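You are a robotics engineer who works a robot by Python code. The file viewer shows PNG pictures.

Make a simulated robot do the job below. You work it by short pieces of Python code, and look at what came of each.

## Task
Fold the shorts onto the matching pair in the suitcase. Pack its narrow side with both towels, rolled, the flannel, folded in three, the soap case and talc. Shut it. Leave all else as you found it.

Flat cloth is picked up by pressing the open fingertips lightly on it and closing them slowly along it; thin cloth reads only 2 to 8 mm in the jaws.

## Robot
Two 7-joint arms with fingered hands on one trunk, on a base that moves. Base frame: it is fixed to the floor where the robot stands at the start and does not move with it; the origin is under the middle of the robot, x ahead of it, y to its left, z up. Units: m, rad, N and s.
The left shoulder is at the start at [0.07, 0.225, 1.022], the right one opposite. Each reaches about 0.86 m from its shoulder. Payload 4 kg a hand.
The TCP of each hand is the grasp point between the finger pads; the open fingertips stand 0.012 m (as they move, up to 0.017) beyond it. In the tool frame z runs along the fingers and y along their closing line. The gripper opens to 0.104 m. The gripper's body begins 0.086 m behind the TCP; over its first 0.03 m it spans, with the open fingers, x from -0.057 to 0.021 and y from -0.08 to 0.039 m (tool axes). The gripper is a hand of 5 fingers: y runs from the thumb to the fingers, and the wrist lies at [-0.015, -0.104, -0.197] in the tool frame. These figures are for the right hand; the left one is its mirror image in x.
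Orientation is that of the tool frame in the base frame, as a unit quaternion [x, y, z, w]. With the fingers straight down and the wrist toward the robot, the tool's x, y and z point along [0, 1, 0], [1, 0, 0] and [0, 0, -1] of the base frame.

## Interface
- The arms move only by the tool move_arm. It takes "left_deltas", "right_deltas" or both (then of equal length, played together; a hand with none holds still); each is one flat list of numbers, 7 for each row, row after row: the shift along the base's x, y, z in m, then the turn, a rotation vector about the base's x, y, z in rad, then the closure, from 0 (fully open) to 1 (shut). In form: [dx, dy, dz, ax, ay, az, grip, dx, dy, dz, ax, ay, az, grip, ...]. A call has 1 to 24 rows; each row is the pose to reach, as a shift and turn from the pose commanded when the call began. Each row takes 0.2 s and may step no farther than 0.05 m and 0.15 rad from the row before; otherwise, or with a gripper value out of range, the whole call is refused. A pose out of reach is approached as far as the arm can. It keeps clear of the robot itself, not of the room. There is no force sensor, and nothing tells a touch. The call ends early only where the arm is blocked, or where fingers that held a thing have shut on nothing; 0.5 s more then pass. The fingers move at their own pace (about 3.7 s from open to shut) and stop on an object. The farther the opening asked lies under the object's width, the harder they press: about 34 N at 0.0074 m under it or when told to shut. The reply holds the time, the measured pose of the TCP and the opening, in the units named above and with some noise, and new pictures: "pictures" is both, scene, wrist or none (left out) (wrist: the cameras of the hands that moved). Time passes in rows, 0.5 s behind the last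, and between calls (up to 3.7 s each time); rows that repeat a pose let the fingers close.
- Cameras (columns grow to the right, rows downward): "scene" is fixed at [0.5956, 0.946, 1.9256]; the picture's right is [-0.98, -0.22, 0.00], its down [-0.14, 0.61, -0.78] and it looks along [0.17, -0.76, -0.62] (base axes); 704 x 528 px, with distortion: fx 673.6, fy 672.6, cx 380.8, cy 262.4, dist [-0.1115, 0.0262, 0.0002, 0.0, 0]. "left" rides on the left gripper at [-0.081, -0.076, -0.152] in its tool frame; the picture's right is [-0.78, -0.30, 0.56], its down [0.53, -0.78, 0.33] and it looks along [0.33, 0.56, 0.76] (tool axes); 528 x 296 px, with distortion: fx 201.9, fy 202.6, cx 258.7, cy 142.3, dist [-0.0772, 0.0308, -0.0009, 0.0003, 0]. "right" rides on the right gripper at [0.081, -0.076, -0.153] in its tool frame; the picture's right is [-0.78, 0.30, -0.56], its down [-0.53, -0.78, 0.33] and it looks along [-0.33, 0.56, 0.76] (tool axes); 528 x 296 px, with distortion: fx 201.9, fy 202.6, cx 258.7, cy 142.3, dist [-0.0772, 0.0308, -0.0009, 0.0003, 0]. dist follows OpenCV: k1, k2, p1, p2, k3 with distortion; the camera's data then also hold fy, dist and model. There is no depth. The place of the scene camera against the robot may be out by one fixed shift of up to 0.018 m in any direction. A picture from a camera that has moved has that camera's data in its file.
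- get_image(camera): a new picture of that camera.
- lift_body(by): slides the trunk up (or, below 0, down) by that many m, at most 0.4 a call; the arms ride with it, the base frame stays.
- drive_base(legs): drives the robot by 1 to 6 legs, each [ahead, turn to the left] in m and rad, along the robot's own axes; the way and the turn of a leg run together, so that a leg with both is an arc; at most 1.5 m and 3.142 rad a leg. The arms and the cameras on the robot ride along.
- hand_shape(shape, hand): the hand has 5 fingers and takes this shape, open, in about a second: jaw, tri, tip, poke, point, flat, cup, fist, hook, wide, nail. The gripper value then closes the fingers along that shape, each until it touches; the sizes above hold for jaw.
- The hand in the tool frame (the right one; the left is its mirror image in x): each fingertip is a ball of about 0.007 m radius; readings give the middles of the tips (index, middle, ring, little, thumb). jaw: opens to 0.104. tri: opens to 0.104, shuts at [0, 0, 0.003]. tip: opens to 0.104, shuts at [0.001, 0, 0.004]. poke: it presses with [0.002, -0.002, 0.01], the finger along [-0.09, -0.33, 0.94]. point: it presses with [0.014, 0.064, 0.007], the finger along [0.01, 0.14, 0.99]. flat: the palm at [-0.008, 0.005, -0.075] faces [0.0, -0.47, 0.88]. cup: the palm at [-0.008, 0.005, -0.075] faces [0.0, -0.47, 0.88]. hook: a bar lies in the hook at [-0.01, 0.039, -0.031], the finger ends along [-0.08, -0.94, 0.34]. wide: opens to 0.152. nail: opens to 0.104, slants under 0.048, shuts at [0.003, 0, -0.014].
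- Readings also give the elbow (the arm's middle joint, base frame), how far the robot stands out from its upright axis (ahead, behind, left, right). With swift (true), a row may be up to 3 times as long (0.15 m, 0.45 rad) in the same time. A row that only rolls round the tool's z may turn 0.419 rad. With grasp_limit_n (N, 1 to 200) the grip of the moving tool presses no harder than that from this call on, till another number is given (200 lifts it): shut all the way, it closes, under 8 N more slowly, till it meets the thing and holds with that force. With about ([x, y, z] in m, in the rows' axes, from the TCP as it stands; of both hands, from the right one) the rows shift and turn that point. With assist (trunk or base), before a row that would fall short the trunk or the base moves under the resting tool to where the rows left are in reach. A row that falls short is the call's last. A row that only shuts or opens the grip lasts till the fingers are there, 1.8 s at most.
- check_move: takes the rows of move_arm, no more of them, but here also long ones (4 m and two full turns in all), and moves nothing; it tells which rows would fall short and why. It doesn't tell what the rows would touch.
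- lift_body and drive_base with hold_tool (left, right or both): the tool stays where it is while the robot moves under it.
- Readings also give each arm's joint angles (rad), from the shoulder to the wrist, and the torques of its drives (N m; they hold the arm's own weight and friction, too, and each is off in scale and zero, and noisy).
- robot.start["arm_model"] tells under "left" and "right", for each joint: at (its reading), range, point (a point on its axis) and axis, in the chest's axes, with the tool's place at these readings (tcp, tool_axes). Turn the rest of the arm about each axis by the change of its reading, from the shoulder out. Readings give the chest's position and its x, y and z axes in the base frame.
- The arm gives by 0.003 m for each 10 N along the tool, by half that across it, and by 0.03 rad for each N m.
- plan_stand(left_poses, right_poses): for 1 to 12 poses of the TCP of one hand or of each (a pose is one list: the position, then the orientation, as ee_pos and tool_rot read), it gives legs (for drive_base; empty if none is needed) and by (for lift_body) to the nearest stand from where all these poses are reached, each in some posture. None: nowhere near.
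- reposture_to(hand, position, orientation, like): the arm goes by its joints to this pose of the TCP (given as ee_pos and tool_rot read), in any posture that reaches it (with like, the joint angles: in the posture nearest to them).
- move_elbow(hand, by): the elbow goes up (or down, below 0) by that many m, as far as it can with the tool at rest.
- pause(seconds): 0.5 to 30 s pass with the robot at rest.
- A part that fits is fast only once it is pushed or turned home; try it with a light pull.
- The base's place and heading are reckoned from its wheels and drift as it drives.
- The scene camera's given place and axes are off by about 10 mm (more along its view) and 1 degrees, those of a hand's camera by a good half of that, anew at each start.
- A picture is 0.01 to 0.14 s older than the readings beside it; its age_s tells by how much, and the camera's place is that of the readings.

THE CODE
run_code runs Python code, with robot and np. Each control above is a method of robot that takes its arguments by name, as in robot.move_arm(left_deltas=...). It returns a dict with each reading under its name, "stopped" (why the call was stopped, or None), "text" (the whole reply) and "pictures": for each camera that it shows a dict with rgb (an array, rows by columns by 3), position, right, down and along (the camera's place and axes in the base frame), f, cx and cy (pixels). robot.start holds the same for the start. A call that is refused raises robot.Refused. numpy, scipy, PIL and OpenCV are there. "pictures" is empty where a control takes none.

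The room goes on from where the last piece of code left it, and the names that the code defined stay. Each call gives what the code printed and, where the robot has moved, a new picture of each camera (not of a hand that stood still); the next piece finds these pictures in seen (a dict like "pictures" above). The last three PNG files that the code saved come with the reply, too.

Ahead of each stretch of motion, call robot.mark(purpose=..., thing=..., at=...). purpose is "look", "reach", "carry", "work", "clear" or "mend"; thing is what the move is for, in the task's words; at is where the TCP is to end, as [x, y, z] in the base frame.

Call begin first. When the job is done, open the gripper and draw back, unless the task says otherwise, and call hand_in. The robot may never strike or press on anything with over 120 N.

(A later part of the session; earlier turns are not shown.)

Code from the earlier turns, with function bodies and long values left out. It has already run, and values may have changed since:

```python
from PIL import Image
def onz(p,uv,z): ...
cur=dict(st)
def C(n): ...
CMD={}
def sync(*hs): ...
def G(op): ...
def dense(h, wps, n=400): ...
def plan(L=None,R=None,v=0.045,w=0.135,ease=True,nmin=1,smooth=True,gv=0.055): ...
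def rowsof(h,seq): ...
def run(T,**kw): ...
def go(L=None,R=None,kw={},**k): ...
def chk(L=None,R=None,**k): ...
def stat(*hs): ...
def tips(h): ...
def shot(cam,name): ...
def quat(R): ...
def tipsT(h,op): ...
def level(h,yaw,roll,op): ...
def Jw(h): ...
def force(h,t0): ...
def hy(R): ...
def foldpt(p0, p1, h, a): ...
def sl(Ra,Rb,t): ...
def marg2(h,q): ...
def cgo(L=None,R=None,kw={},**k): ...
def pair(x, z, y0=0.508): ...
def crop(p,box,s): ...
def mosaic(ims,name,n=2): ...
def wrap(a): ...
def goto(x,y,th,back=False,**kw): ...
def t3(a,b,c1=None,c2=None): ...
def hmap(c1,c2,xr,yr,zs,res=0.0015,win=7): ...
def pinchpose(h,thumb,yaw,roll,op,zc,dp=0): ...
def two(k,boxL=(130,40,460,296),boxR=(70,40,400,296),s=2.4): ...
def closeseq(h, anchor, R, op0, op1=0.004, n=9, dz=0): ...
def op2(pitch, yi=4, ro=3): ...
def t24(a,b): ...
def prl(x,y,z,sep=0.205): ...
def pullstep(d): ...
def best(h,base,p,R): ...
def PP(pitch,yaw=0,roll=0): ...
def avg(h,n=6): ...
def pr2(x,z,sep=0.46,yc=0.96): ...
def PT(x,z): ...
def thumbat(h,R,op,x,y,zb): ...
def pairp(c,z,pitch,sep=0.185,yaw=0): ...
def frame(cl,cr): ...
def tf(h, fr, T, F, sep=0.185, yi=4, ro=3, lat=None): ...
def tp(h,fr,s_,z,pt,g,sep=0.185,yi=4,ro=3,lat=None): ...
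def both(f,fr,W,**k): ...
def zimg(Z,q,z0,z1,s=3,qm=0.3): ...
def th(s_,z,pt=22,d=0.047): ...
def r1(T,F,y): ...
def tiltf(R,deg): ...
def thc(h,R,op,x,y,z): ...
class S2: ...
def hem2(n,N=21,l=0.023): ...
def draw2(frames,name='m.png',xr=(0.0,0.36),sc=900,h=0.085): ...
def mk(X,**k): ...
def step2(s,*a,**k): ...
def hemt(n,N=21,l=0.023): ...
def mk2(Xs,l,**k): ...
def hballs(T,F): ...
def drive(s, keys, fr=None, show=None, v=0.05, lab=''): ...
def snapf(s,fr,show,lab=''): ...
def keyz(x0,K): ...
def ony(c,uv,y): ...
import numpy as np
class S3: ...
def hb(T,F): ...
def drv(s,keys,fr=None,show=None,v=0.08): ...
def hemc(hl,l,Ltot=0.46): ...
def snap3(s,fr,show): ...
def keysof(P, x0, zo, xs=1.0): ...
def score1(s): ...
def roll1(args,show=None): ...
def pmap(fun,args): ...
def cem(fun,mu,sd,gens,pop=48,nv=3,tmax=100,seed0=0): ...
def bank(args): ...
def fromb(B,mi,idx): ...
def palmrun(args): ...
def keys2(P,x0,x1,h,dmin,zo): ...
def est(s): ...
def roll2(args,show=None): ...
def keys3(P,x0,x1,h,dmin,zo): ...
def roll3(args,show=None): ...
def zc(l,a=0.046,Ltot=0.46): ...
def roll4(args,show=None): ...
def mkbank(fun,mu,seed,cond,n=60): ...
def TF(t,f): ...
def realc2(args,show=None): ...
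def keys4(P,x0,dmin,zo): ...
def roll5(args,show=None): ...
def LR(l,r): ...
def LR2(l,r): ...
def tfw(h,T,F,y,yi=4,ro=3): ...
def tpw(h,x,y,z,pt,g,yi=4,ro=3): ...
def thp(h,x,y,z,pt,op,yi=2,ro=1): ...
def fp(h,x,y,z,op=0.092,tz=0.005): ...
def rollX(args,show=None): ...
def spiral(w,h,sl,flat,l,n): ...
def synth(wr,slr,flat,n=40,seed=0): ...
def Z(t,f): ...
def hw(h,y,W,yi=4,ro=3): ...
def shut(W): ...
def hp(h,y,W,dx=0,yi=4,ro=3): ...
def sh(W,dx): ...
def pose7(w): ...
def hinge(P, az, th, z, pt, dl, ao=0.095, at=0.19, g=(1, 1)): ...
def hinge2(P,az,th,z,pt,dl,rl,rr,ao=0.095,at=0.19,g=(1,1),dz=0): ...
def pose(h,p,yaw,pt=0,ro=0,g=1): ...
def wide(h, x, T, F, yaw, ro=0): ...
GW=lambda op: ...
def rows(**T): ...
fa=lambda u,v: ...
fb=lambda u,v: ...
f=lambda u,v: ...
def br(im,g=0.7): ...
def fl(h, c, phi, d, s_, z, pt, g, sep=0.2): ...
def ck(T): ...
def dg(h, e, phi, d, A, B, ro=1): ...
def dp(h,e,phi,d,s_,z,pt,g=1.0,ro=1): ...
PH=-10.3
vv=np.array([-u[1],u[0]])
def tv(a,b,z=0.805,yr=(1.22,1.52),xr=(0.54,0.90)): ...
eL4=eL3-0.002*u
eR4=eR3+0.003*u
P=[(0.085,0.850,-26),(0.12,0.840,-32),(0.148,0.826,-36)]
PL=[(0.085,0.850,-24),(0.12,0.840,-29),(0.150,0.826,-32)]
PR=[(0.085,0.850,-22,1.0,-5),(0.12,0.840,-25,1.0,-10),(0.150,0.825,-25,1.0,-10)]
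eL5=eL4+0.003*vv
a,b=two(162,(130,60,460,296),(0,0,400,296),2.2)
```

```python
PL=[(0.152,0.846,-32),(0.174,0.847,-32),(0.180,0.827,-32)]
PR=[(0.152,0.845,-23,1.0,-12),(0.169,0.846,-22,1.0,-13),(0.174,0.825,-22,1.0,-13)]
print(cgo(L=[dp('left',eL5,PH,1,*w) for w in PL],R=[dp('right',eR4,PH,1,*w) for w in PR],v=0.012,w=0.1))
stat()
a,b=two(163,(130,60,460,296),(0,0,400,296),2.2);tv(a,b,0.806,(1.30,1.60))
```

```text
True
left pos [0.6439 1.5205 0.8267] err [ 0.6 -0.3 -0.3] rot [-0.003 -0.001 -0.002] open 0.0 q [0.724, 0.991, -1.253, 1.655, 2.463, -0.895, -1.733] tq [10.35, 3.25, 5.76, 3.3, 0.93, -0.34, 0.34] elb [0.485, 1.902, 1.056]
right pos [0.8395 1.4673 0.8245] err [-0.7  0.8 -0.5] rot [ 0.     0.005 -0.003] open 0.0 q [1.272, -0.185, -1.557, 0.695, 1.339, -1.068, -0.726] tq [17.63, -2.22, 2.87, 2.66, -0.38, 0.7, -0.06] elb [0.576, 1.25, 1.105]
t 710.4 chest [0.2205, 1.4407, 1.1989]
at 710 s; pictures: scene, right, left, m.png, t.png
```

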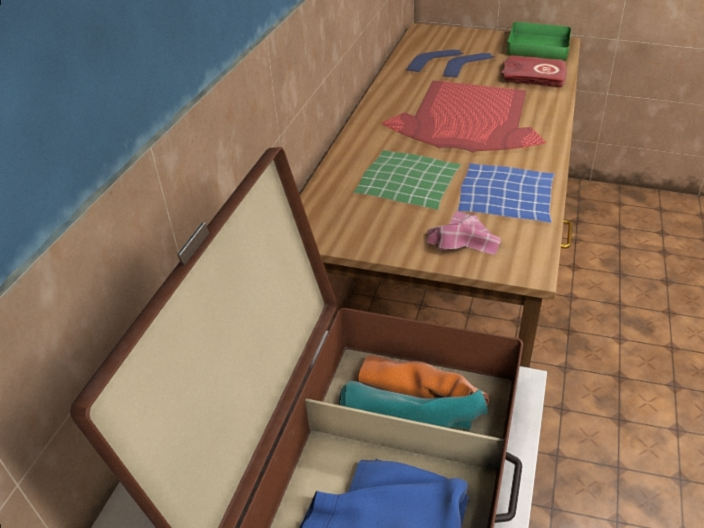

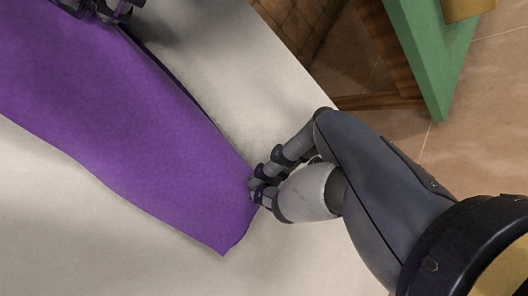

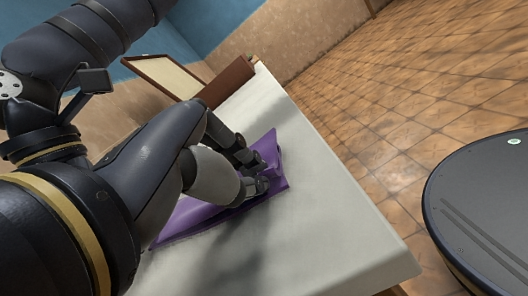

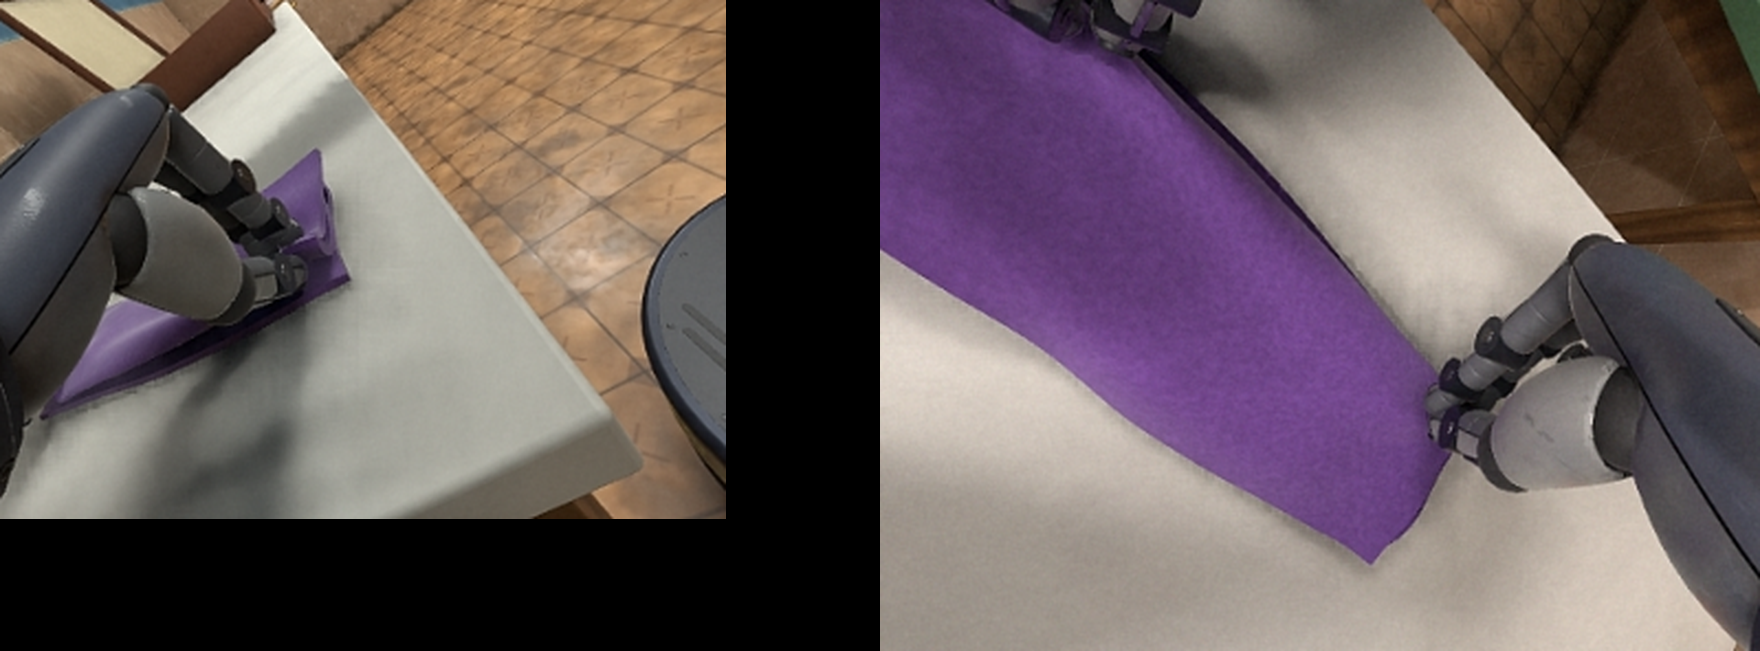

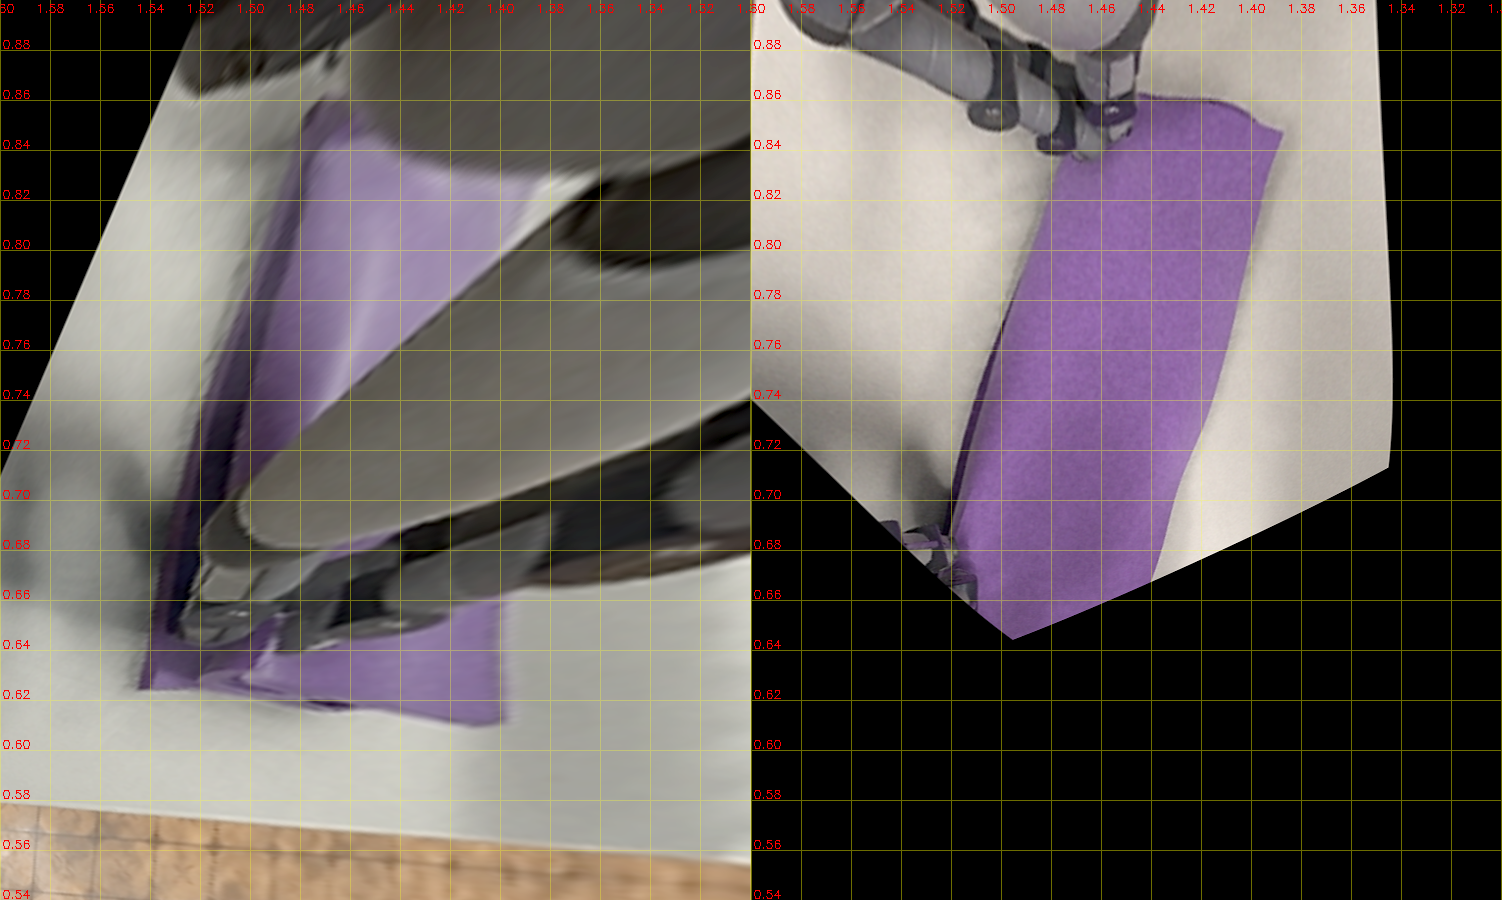

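```python
robot.mark(purpose='clear',thing='flannel',at=[0.65,1.49,0.85])
def dgr(h,e,A,B,ro): return dg(h,e,PH,1,A,B,ro)
WL=[dgr('left',eL5,(0.164,0.838),(0.193,0.820),1),dgr('left',eL5,(0.150,0.856),(0.203,0.836),1)]
WR=[dgr('right',eR4,(0.158,0.834),(0.188,0.8215),-13),dgr('right',eR4,(0.144,0.852),(0.197,0.838),-10)]
PH2=-16;u2=np.array([np.cos(np.radians(PH2)),np.sin(np.radians(PH2))]);v2=np.array([-u2[1],u2[0]])
cS=np.array([0.738,1.462])
gL=cS-0.092*u2;gR=cS+0.078*u2
WL.append(dg('left',gL,PH2,1,(-0.04,0.852),(0.04,0.852)));WR.append(dg('right',gR,PH2,1,(-0.04,0.852),(0.04,0.852)))
print(cgo(L=WL,R=WR,v=0.02,gv=0.07))
stat()
a,b=two(164,(130,60,460,296),(0,0,400,296),2.2);tv(a,b,0.808,(1.32,1.60))
```

```text
True
left pos [0.6499 1.4874 0.8547] err [ 0.3  0.  -0.6] rot [0.002 0.    0.002] open 0.0637 q [1.197, 0.843, -1.564, 1.869, 1.765, -0.916, -0.881] tq [15.1, -0.18, 8.15, 2.34, 0.88, 0.48, 0.18] elb [0.564, 1.859, 1.113]
right pos [0.8132 1.4405 0.8545] err [ 0.2  0.1 -0.8] rot [ 0.002  0.001 -0.002] open 0.0645 q [1.178, 0.162, -1.349, 1.058, 1.576, -0.97, -0.686] tq [16.62, -2.78, 4.5, 4.08, 0.59, 0.56, 0.05] elb [0.561, 1.137, 1.077]
t 713.0 chest [0.2207, 1.4405, 1.1986]
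at 713 s; pictures: scene, right, left, m.png, t.png
```

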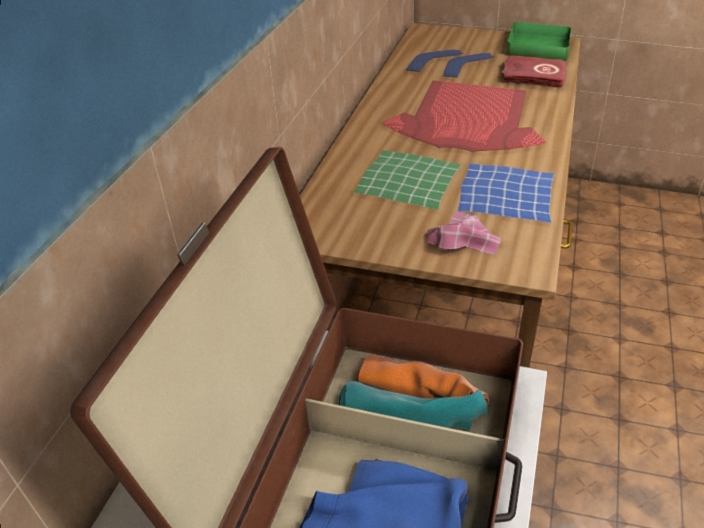

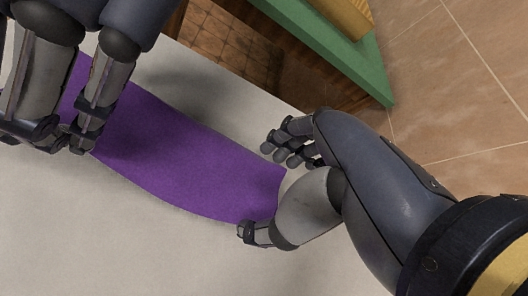

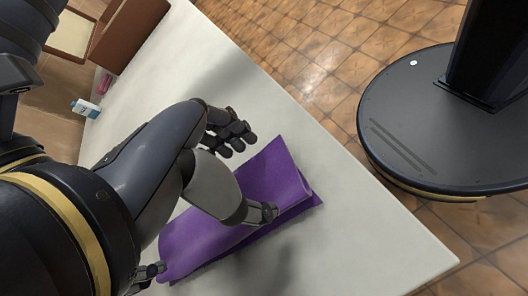

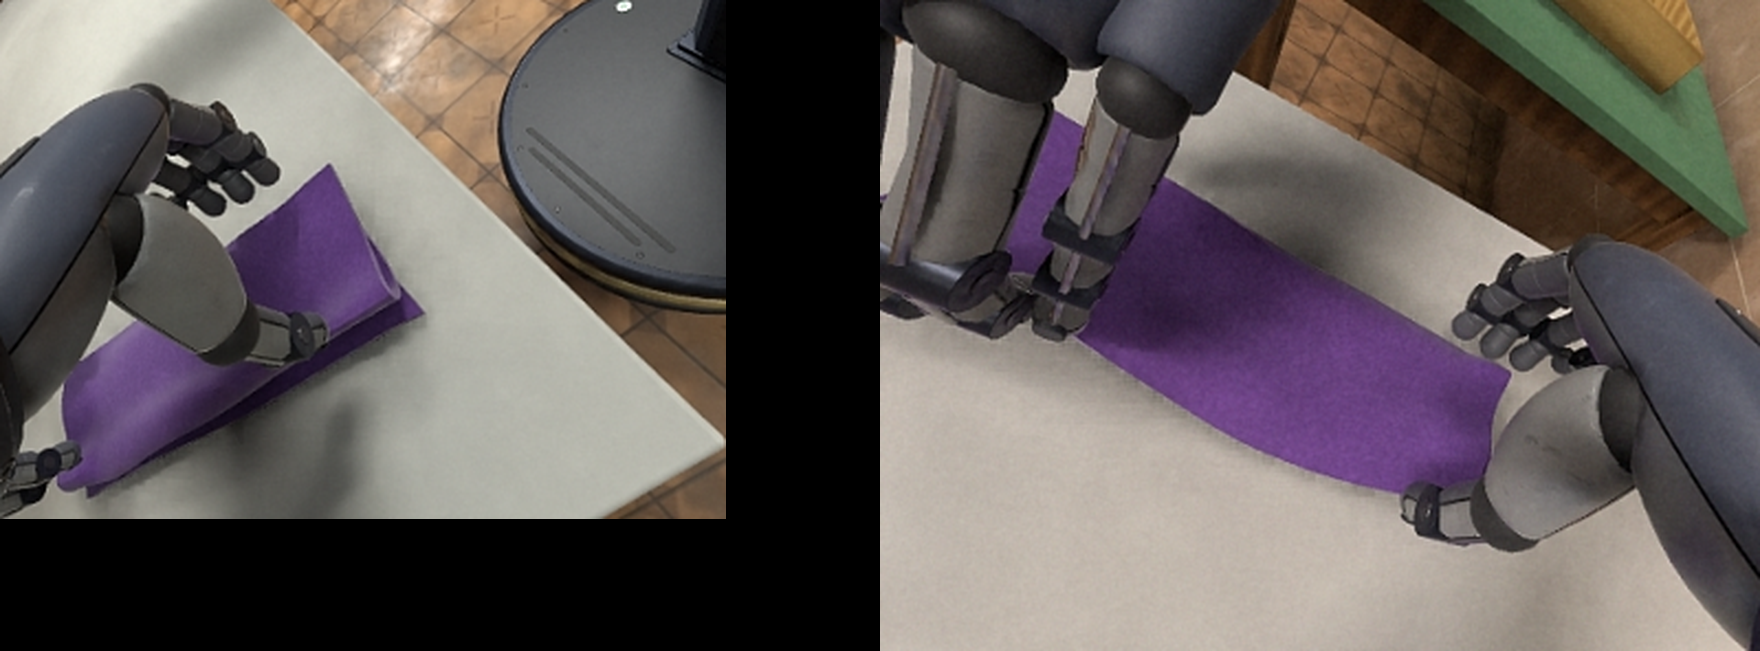

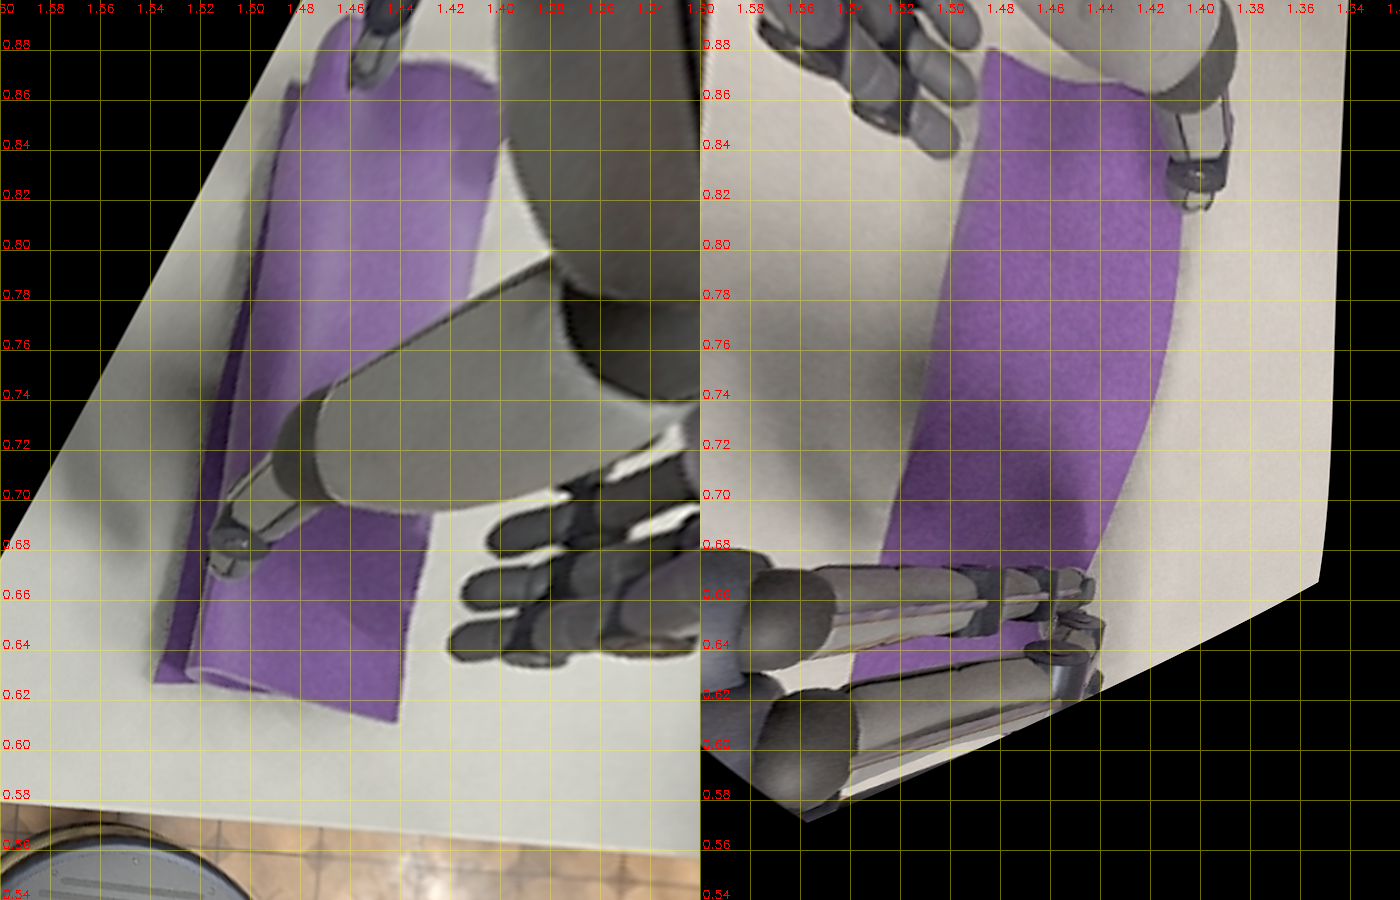

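```python
PH2=-14;u2=np.array([np.cos(np.radians(PH2)),np.sin(np.radians(PH2))]);v2=np.array([-u2[1],u2[0]])
gL=np.array([0.651,1.4935]);gR=np.array([0.829,1.4485])
robot.mark(purpose='reach',thing='flannel',at=[0.651,1.4935,0.815])
hw_=0.028
print(cgo(L=[dg('left',gL,PH2,1,(-hw_,0.832),(hw_,0.832)),dg('left',gL,PH2,1,(-hw_,0.8116),(hw_,0.8108))],
          R=[dg('right',gR,PH2,1,(-hw_,0.832),(hw_,0.832)),dg('right',gR,PH2,1,(-hw_,0.8108),(hw_,0.8116))],v=0.02))
print(tips('left').round(4),tips('right').round(4))
a,b=two(165,(130,60,460,296),(0,0,400,296),2.2)
Image.open('m.png').save('m0.png')
rows(L=[(*CMD['left'],1.0)]*2,R=[(*CMD['right'],1.0)]*2,kw=dict(grasp_limit_n=12))
print(cur['left_opening'],cur['right_opening'])
a,b=two(166,(130,60,460,296),(0,0,400,296),2.2)
```

```text
True
[[0.6392 1.4715 0.8161]
 [0.6546 1.4645 0.8166]
 [0.673  1.4626 0.8181]
 [0.6866 1.4586 0.8311]
 [0.6555 1.5096 0.8167]] [[0.8277 1.4752 0.8155]
 [0.8455 1.4735 0.8158]
 [0.8602 1.4664 0.8192]
 [0.8742 1.4641 0.8302]
 [0.823  1.4336 0.8149]]
0.0216 0.0237
at 716 s; pictures: scene, right, left, m0.png, m.png
```

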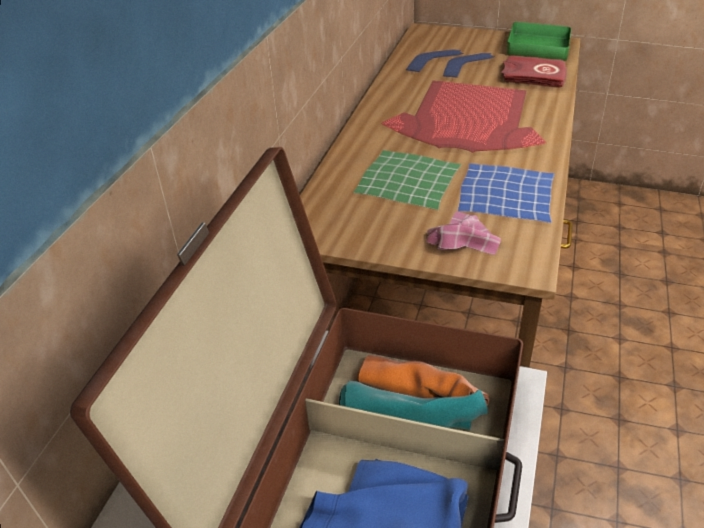

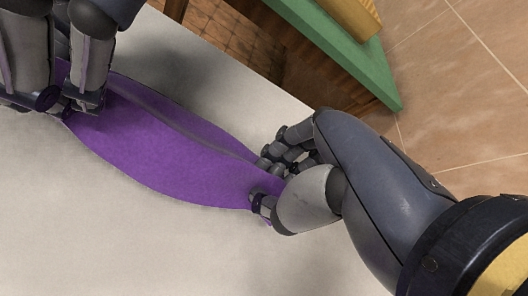

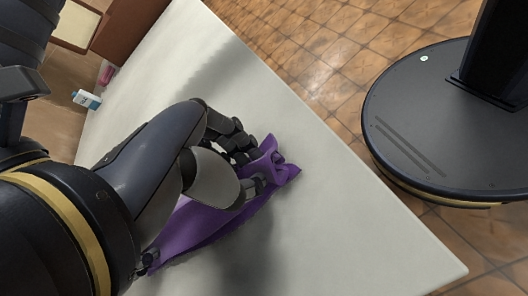

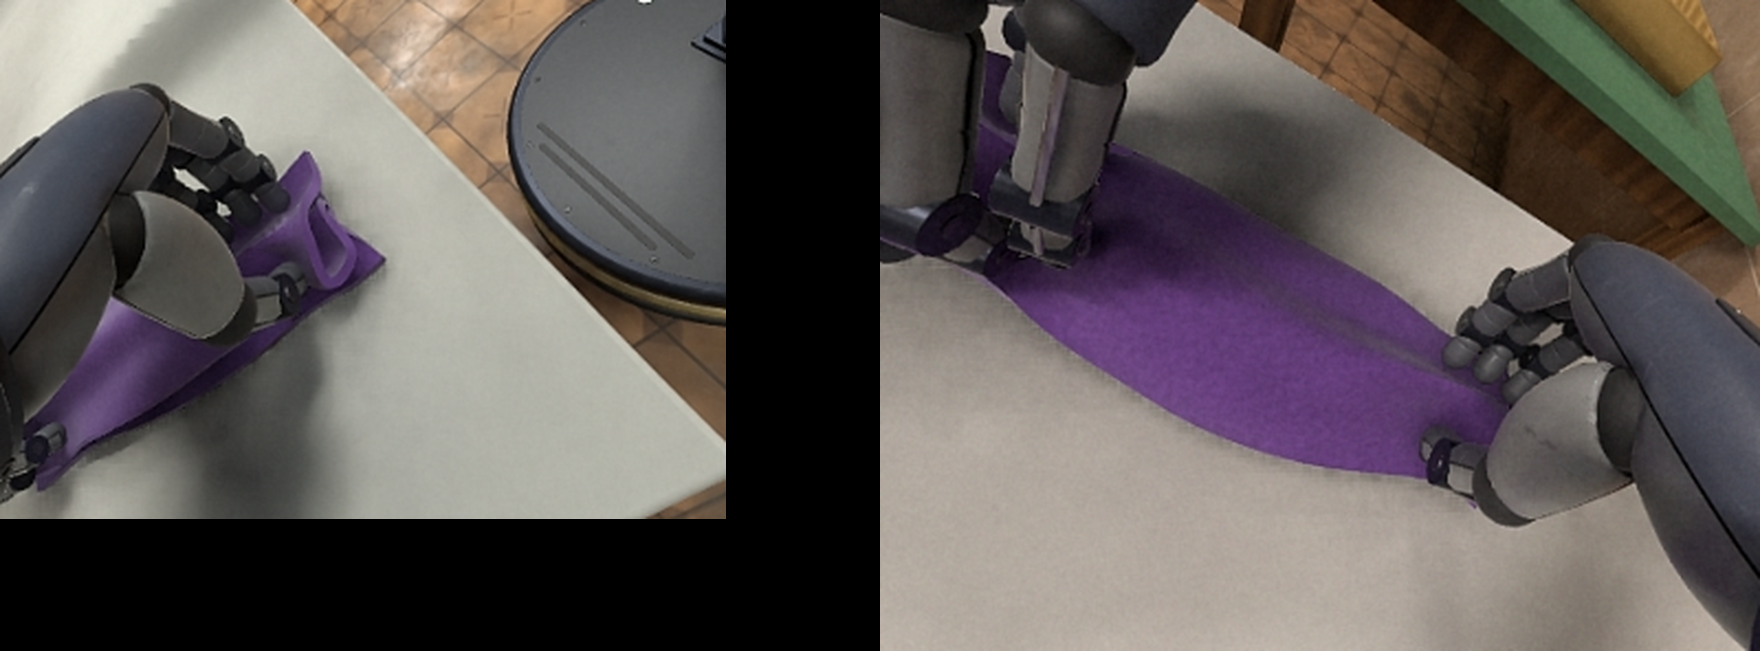

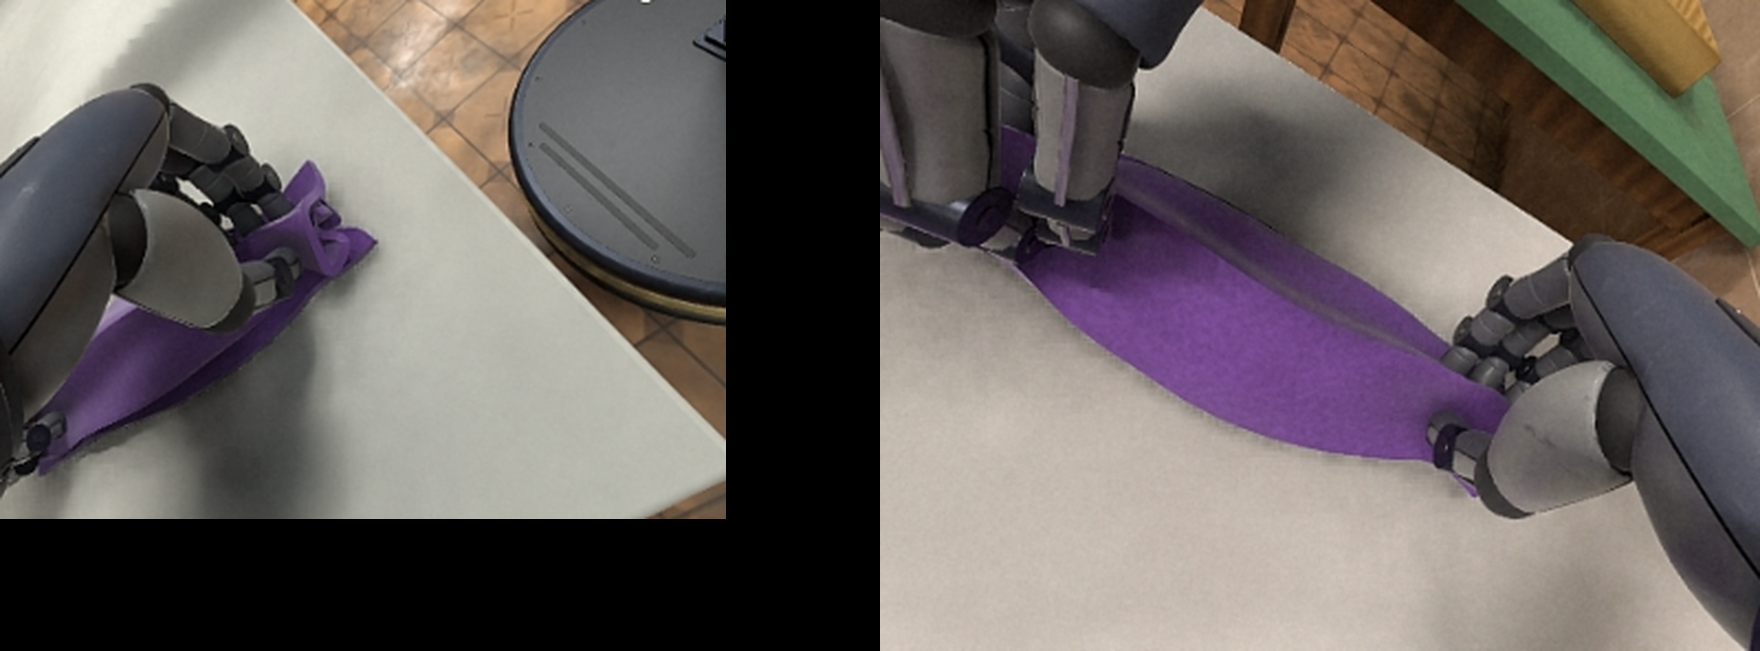

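```python
robot.mark(purpose='carry',thing='flannel, folded in three',at=[0.645,1.47,0.88])
print(cgo(L=[dp('left',gL,PH2,1,0,0.8205,0),dp('left',gL,PH2,1,0,0.835,0),dp('left',gL,PH2,1,0,0.86,0)],R=[dp('right',gR,PH2,1,0,0.8205,0),dp('right',gR,PH2,1,0,0.835,0),dp('right',gR,PH2,1,0,0.86,0)],v=0.007))
print(cur['left_opening'],cur['right_opening'])
a,b=two(167,(130,60,460,296),(0,0,400,296),2.2)
```

```text
True
0.0131 0.0158
at 719 s; pictures: scene, right, left, m.png
```

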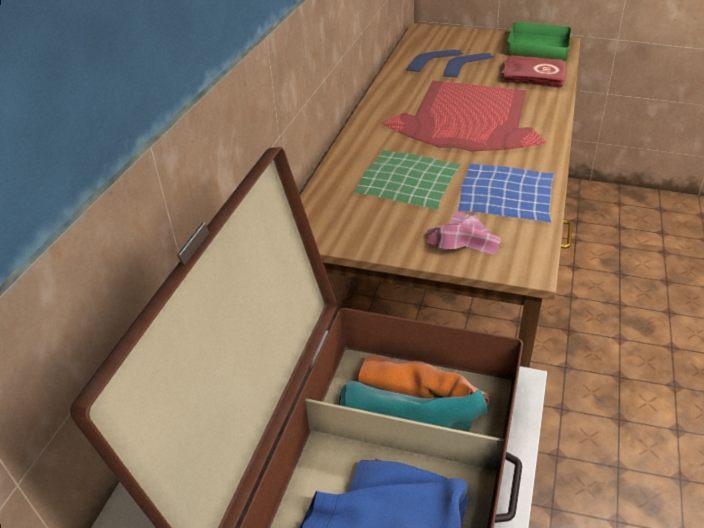

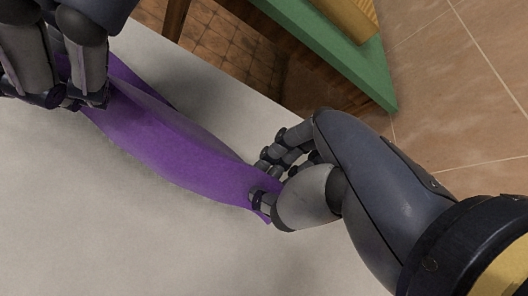

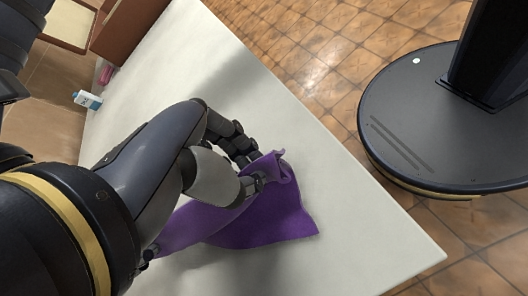

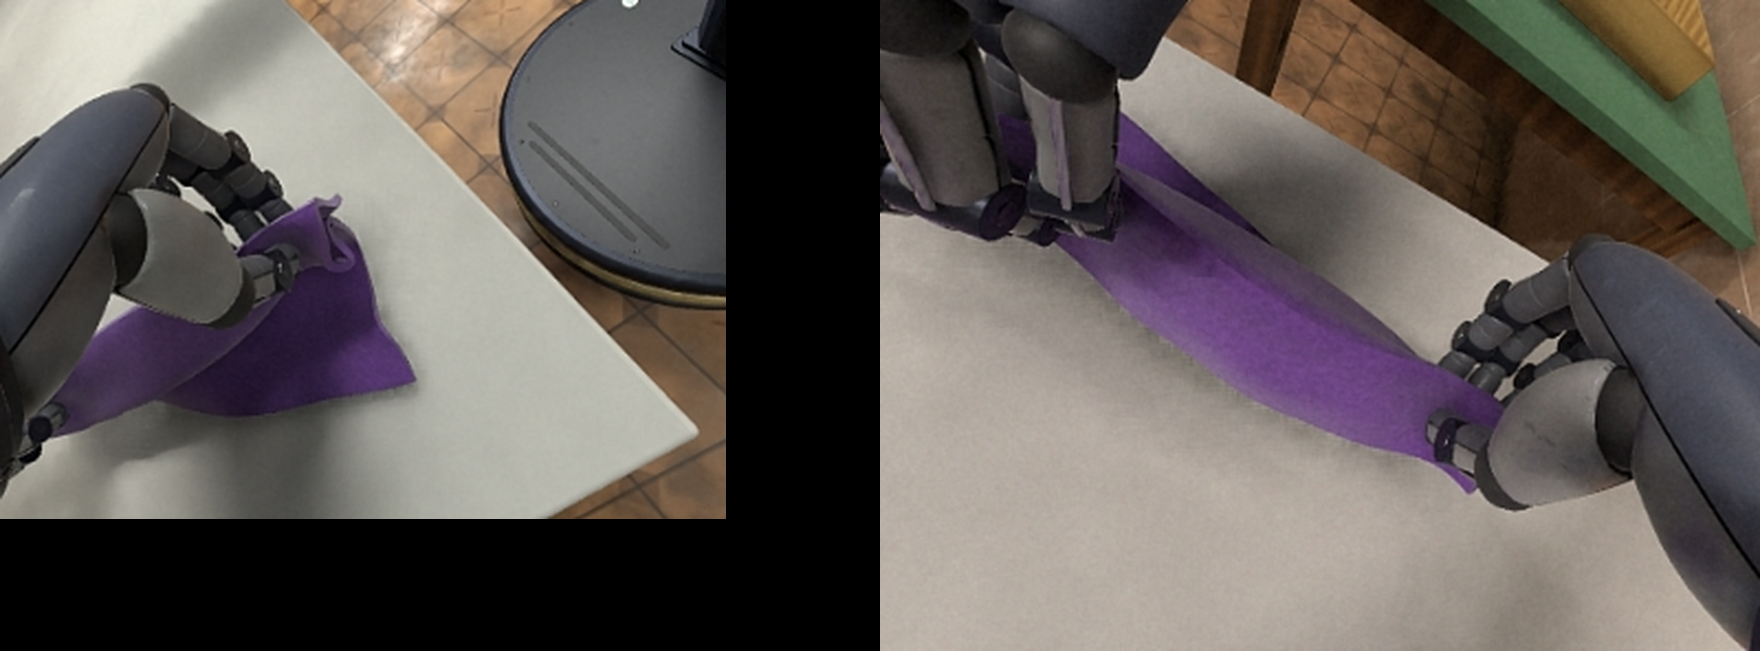

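```python
a=C('L167');b=C('R167');tv(a,b,0.803,(1.34,1.60))
mosaic([br(crop(a,(130,130,340,280),5),0.55),br(crop(C('L166'),(130,130,340,280),5),0.55)],'m.png')
```

```text
at 719 s; pictures: t.png
```

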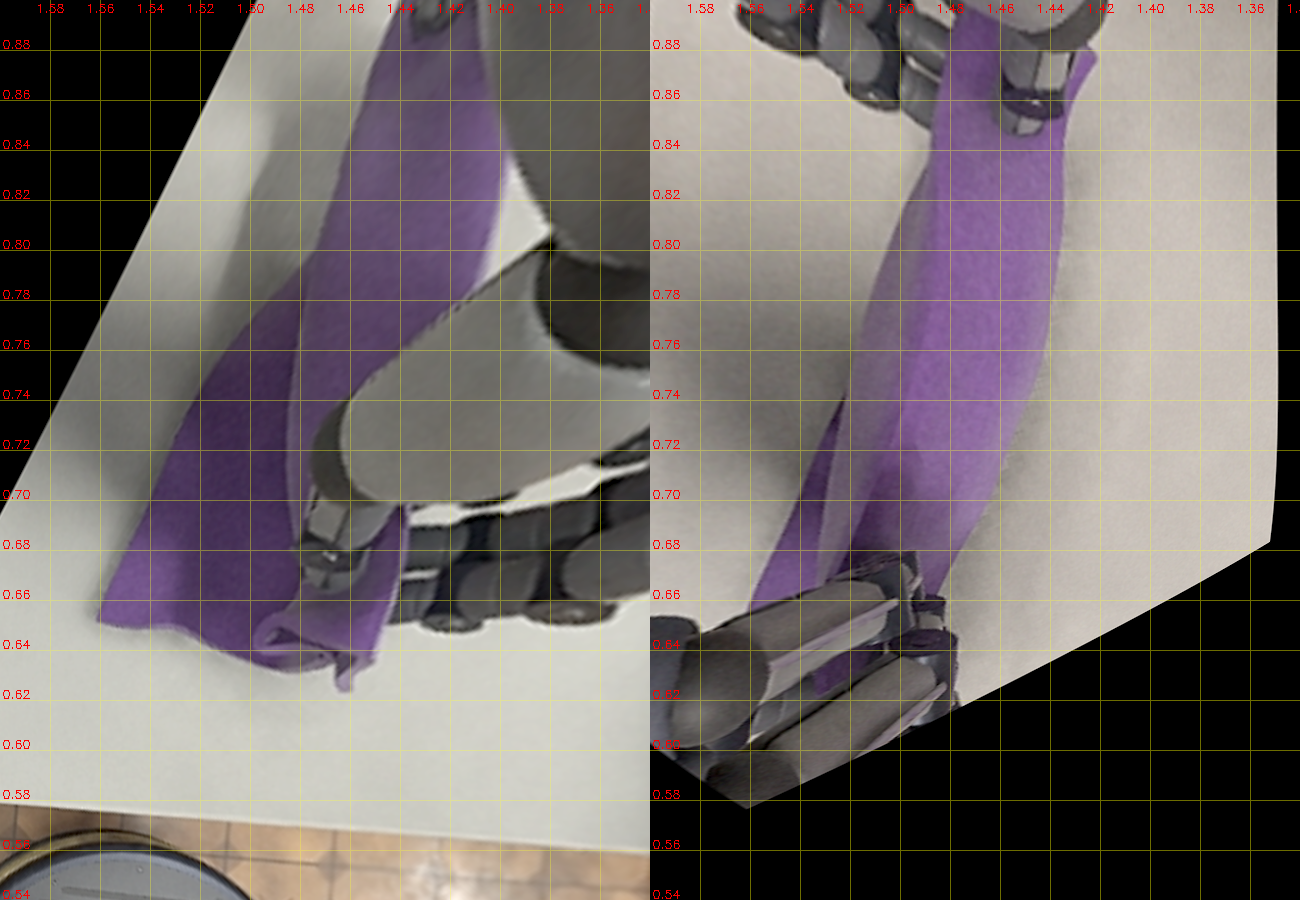

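```python
robot.mark(purpose='mend',thing='flannel, folded in three',at=[0.655,1.508,0.822])
print(cgo(L=[dp('left',gL,PH2,1,0.010,0.85,0),dp('left',gL,PH2,1,0.015,0.824,0)],R=[dp('right',gR,PH2,1,0.002,0.85,0),dp('right',gR,PH2,1,0.003,0.823,0)],v=0.012))
a,b=two(168,(130,60,460,296),(0,0,400,296),2.2)
Image.open('m.png').save('m0.png')
print(cgo(L=[dg('left',gL,PH2,1,(-0.015,0.828),(0.045,0.828)),dg('left',gL,PH2,1,(-0.044,0.834),(0.066,0.834))],gv=0.07))
a,b=two(169,(130,60,460,296),(0,0,400,296),2.2);tv(a,b,0.806,(1.34,1.60))
```

```text
True
True
at 724 s; pictures: scene, right, left, m0.png, m.png, t.png
```

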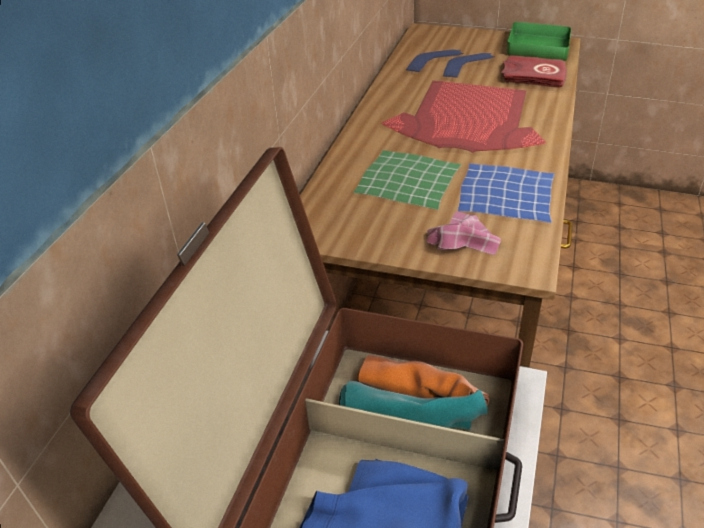

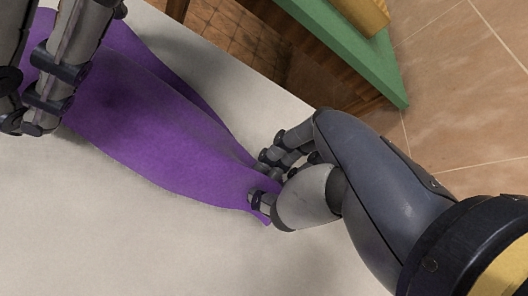

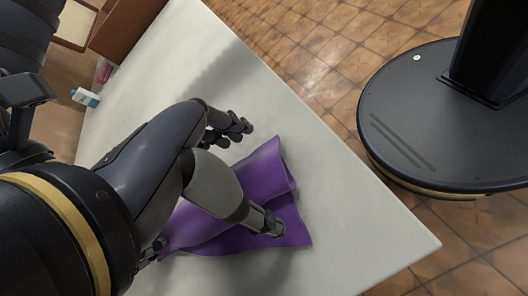

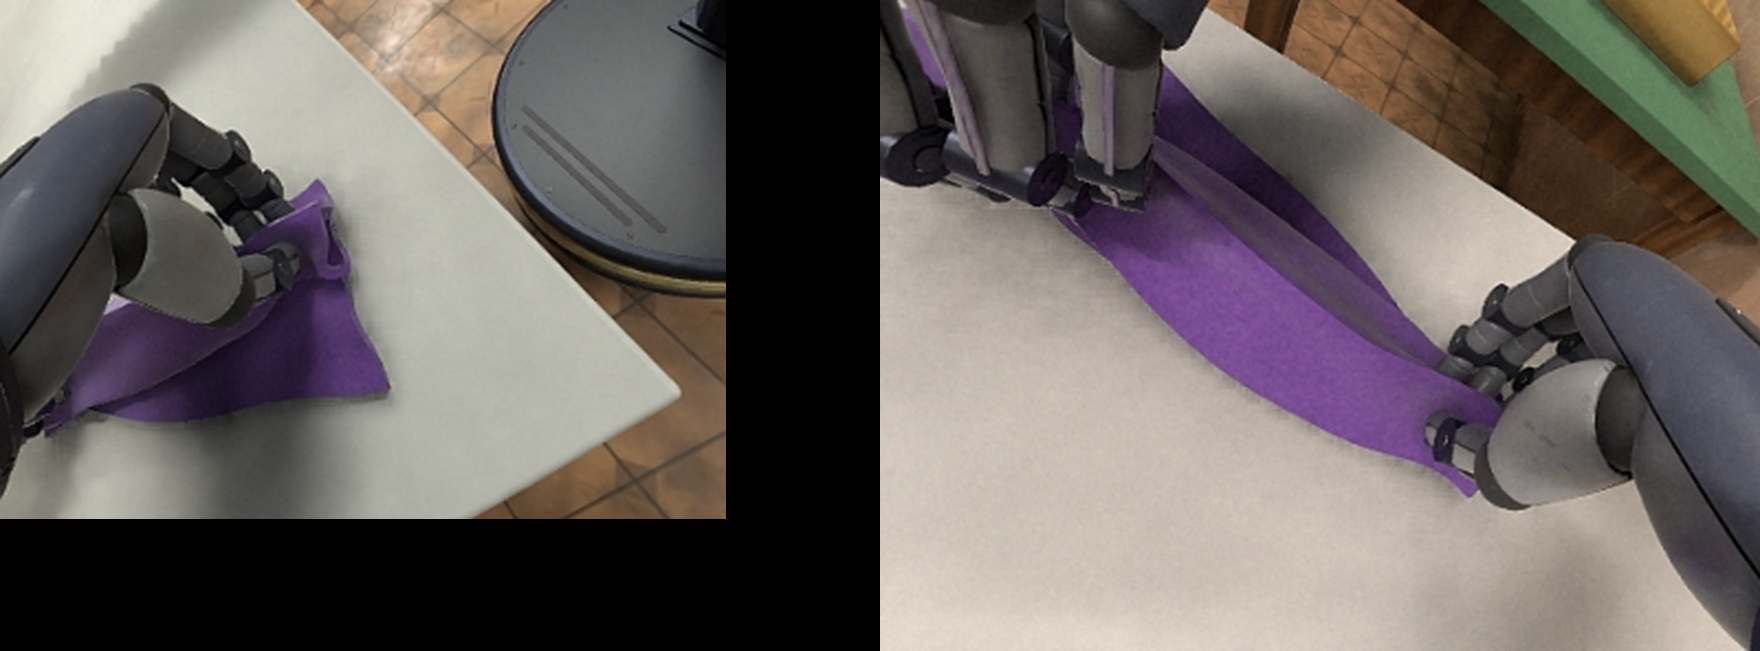

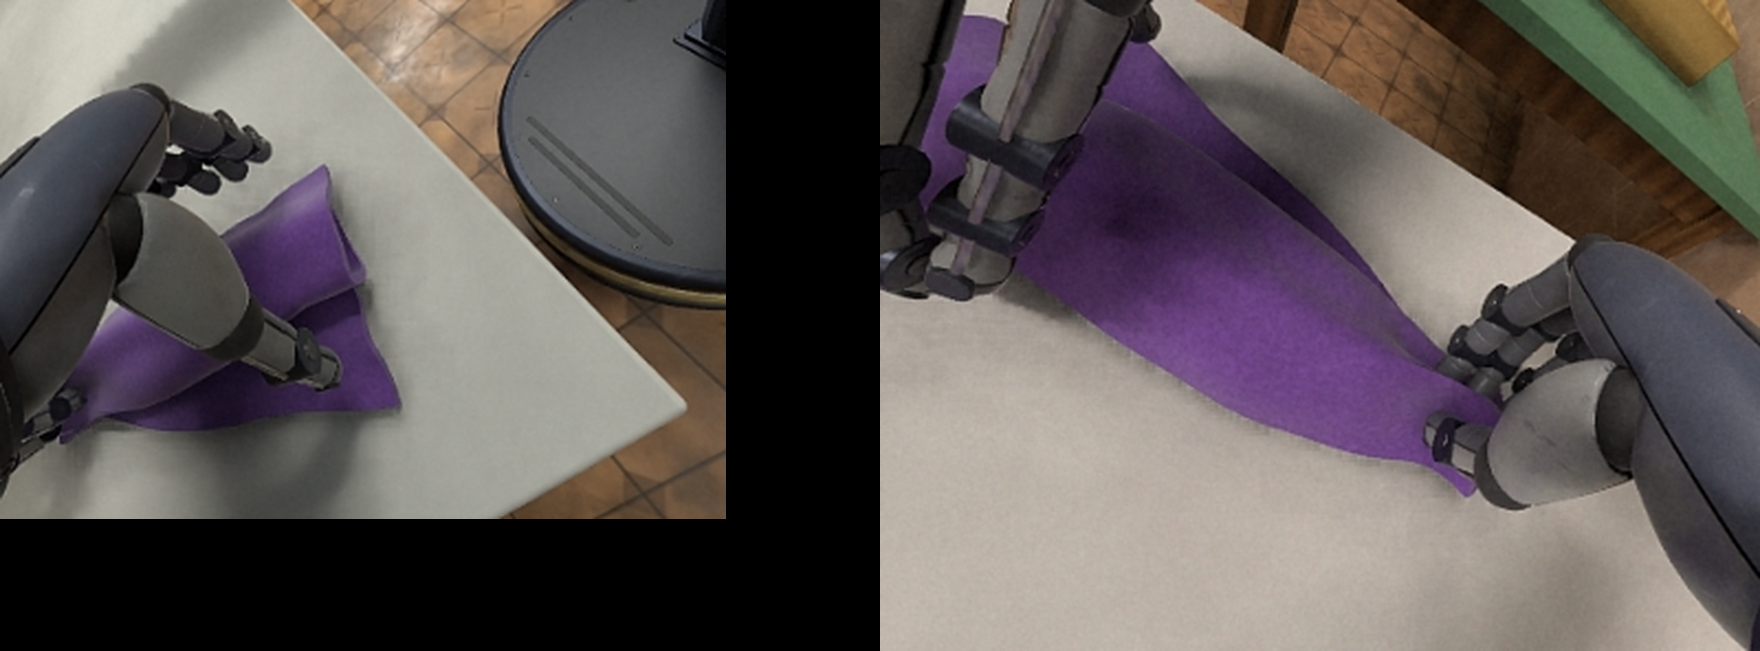

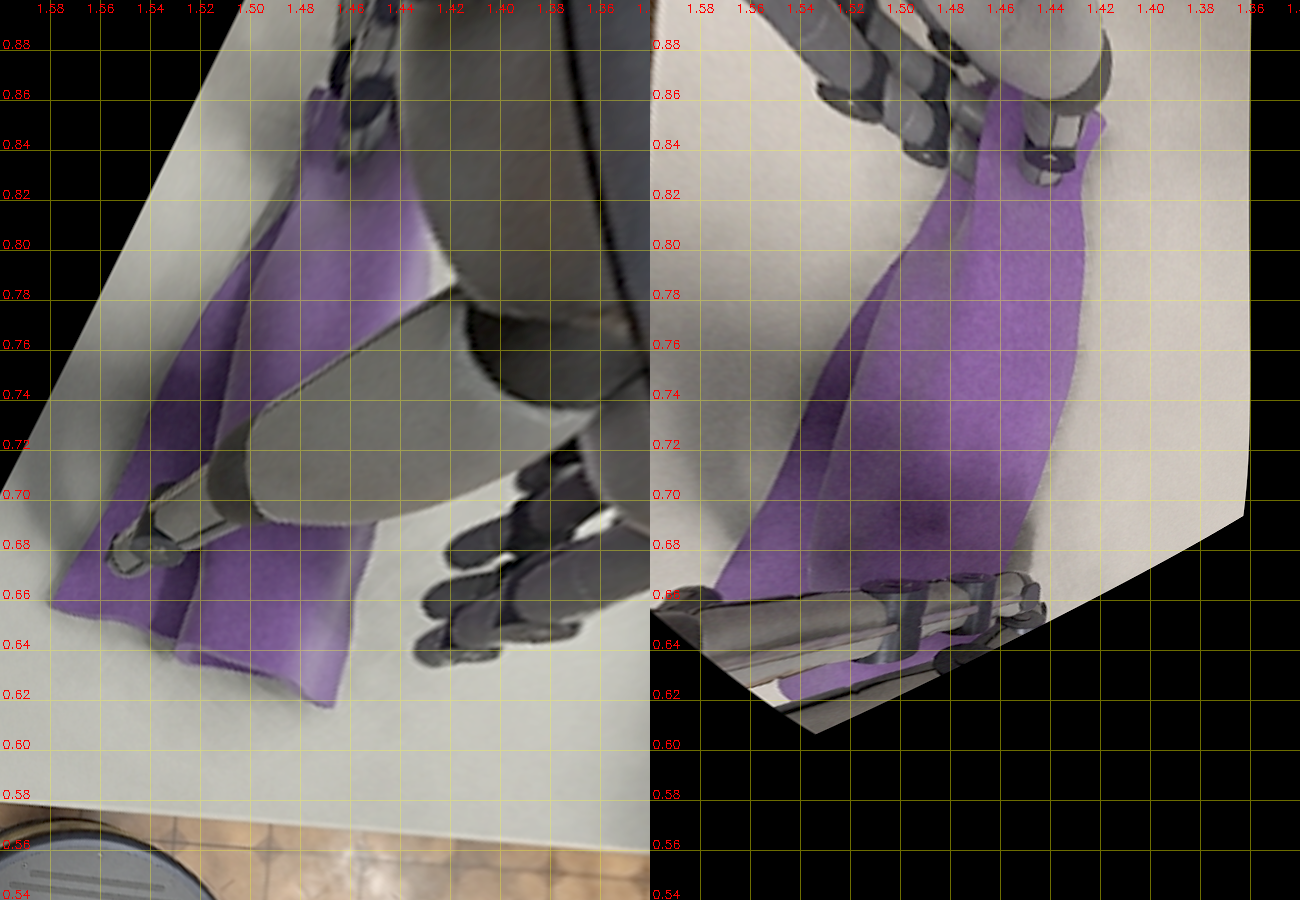

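```python
a=C('L169');b=C('R169')
print('table corner',onz(a,(442,245),0.8005),onz(a,(358,295),0.8005),'corner',onz(a,(311.5,245),0.803))
print('R edge',onz(b,(150,5),0.8005),onz(b,(310,108),0.8005))
mosaic([br(crop(a,(220,120,330,260),7),0.55),br(crop(C('L164'),(220,120,330,260),7),0.55)],'m.png')
print(a['position'],b['position'],tips('left').round(3))
```

```text
table corner [0.5824 1.632  0.8005] [0.6519 1.6273 0.8005] corner [0.6593 1.5802 0.803 ]
R edge [0.6758 1.6206 0.8005] [0.9184 1.5973 0.8005]
[0.5956 1.6118 0.9945] [0.735  1.3972 0.9793] [[0.634 1.453 0.833]
 [0.652 1.449 0.833]
 [0.668 1.444 0.836]
 [0.682 1.441 0.854]
 [0.668 1.558 0.834]]
at 724 s; pictures: m.png
```

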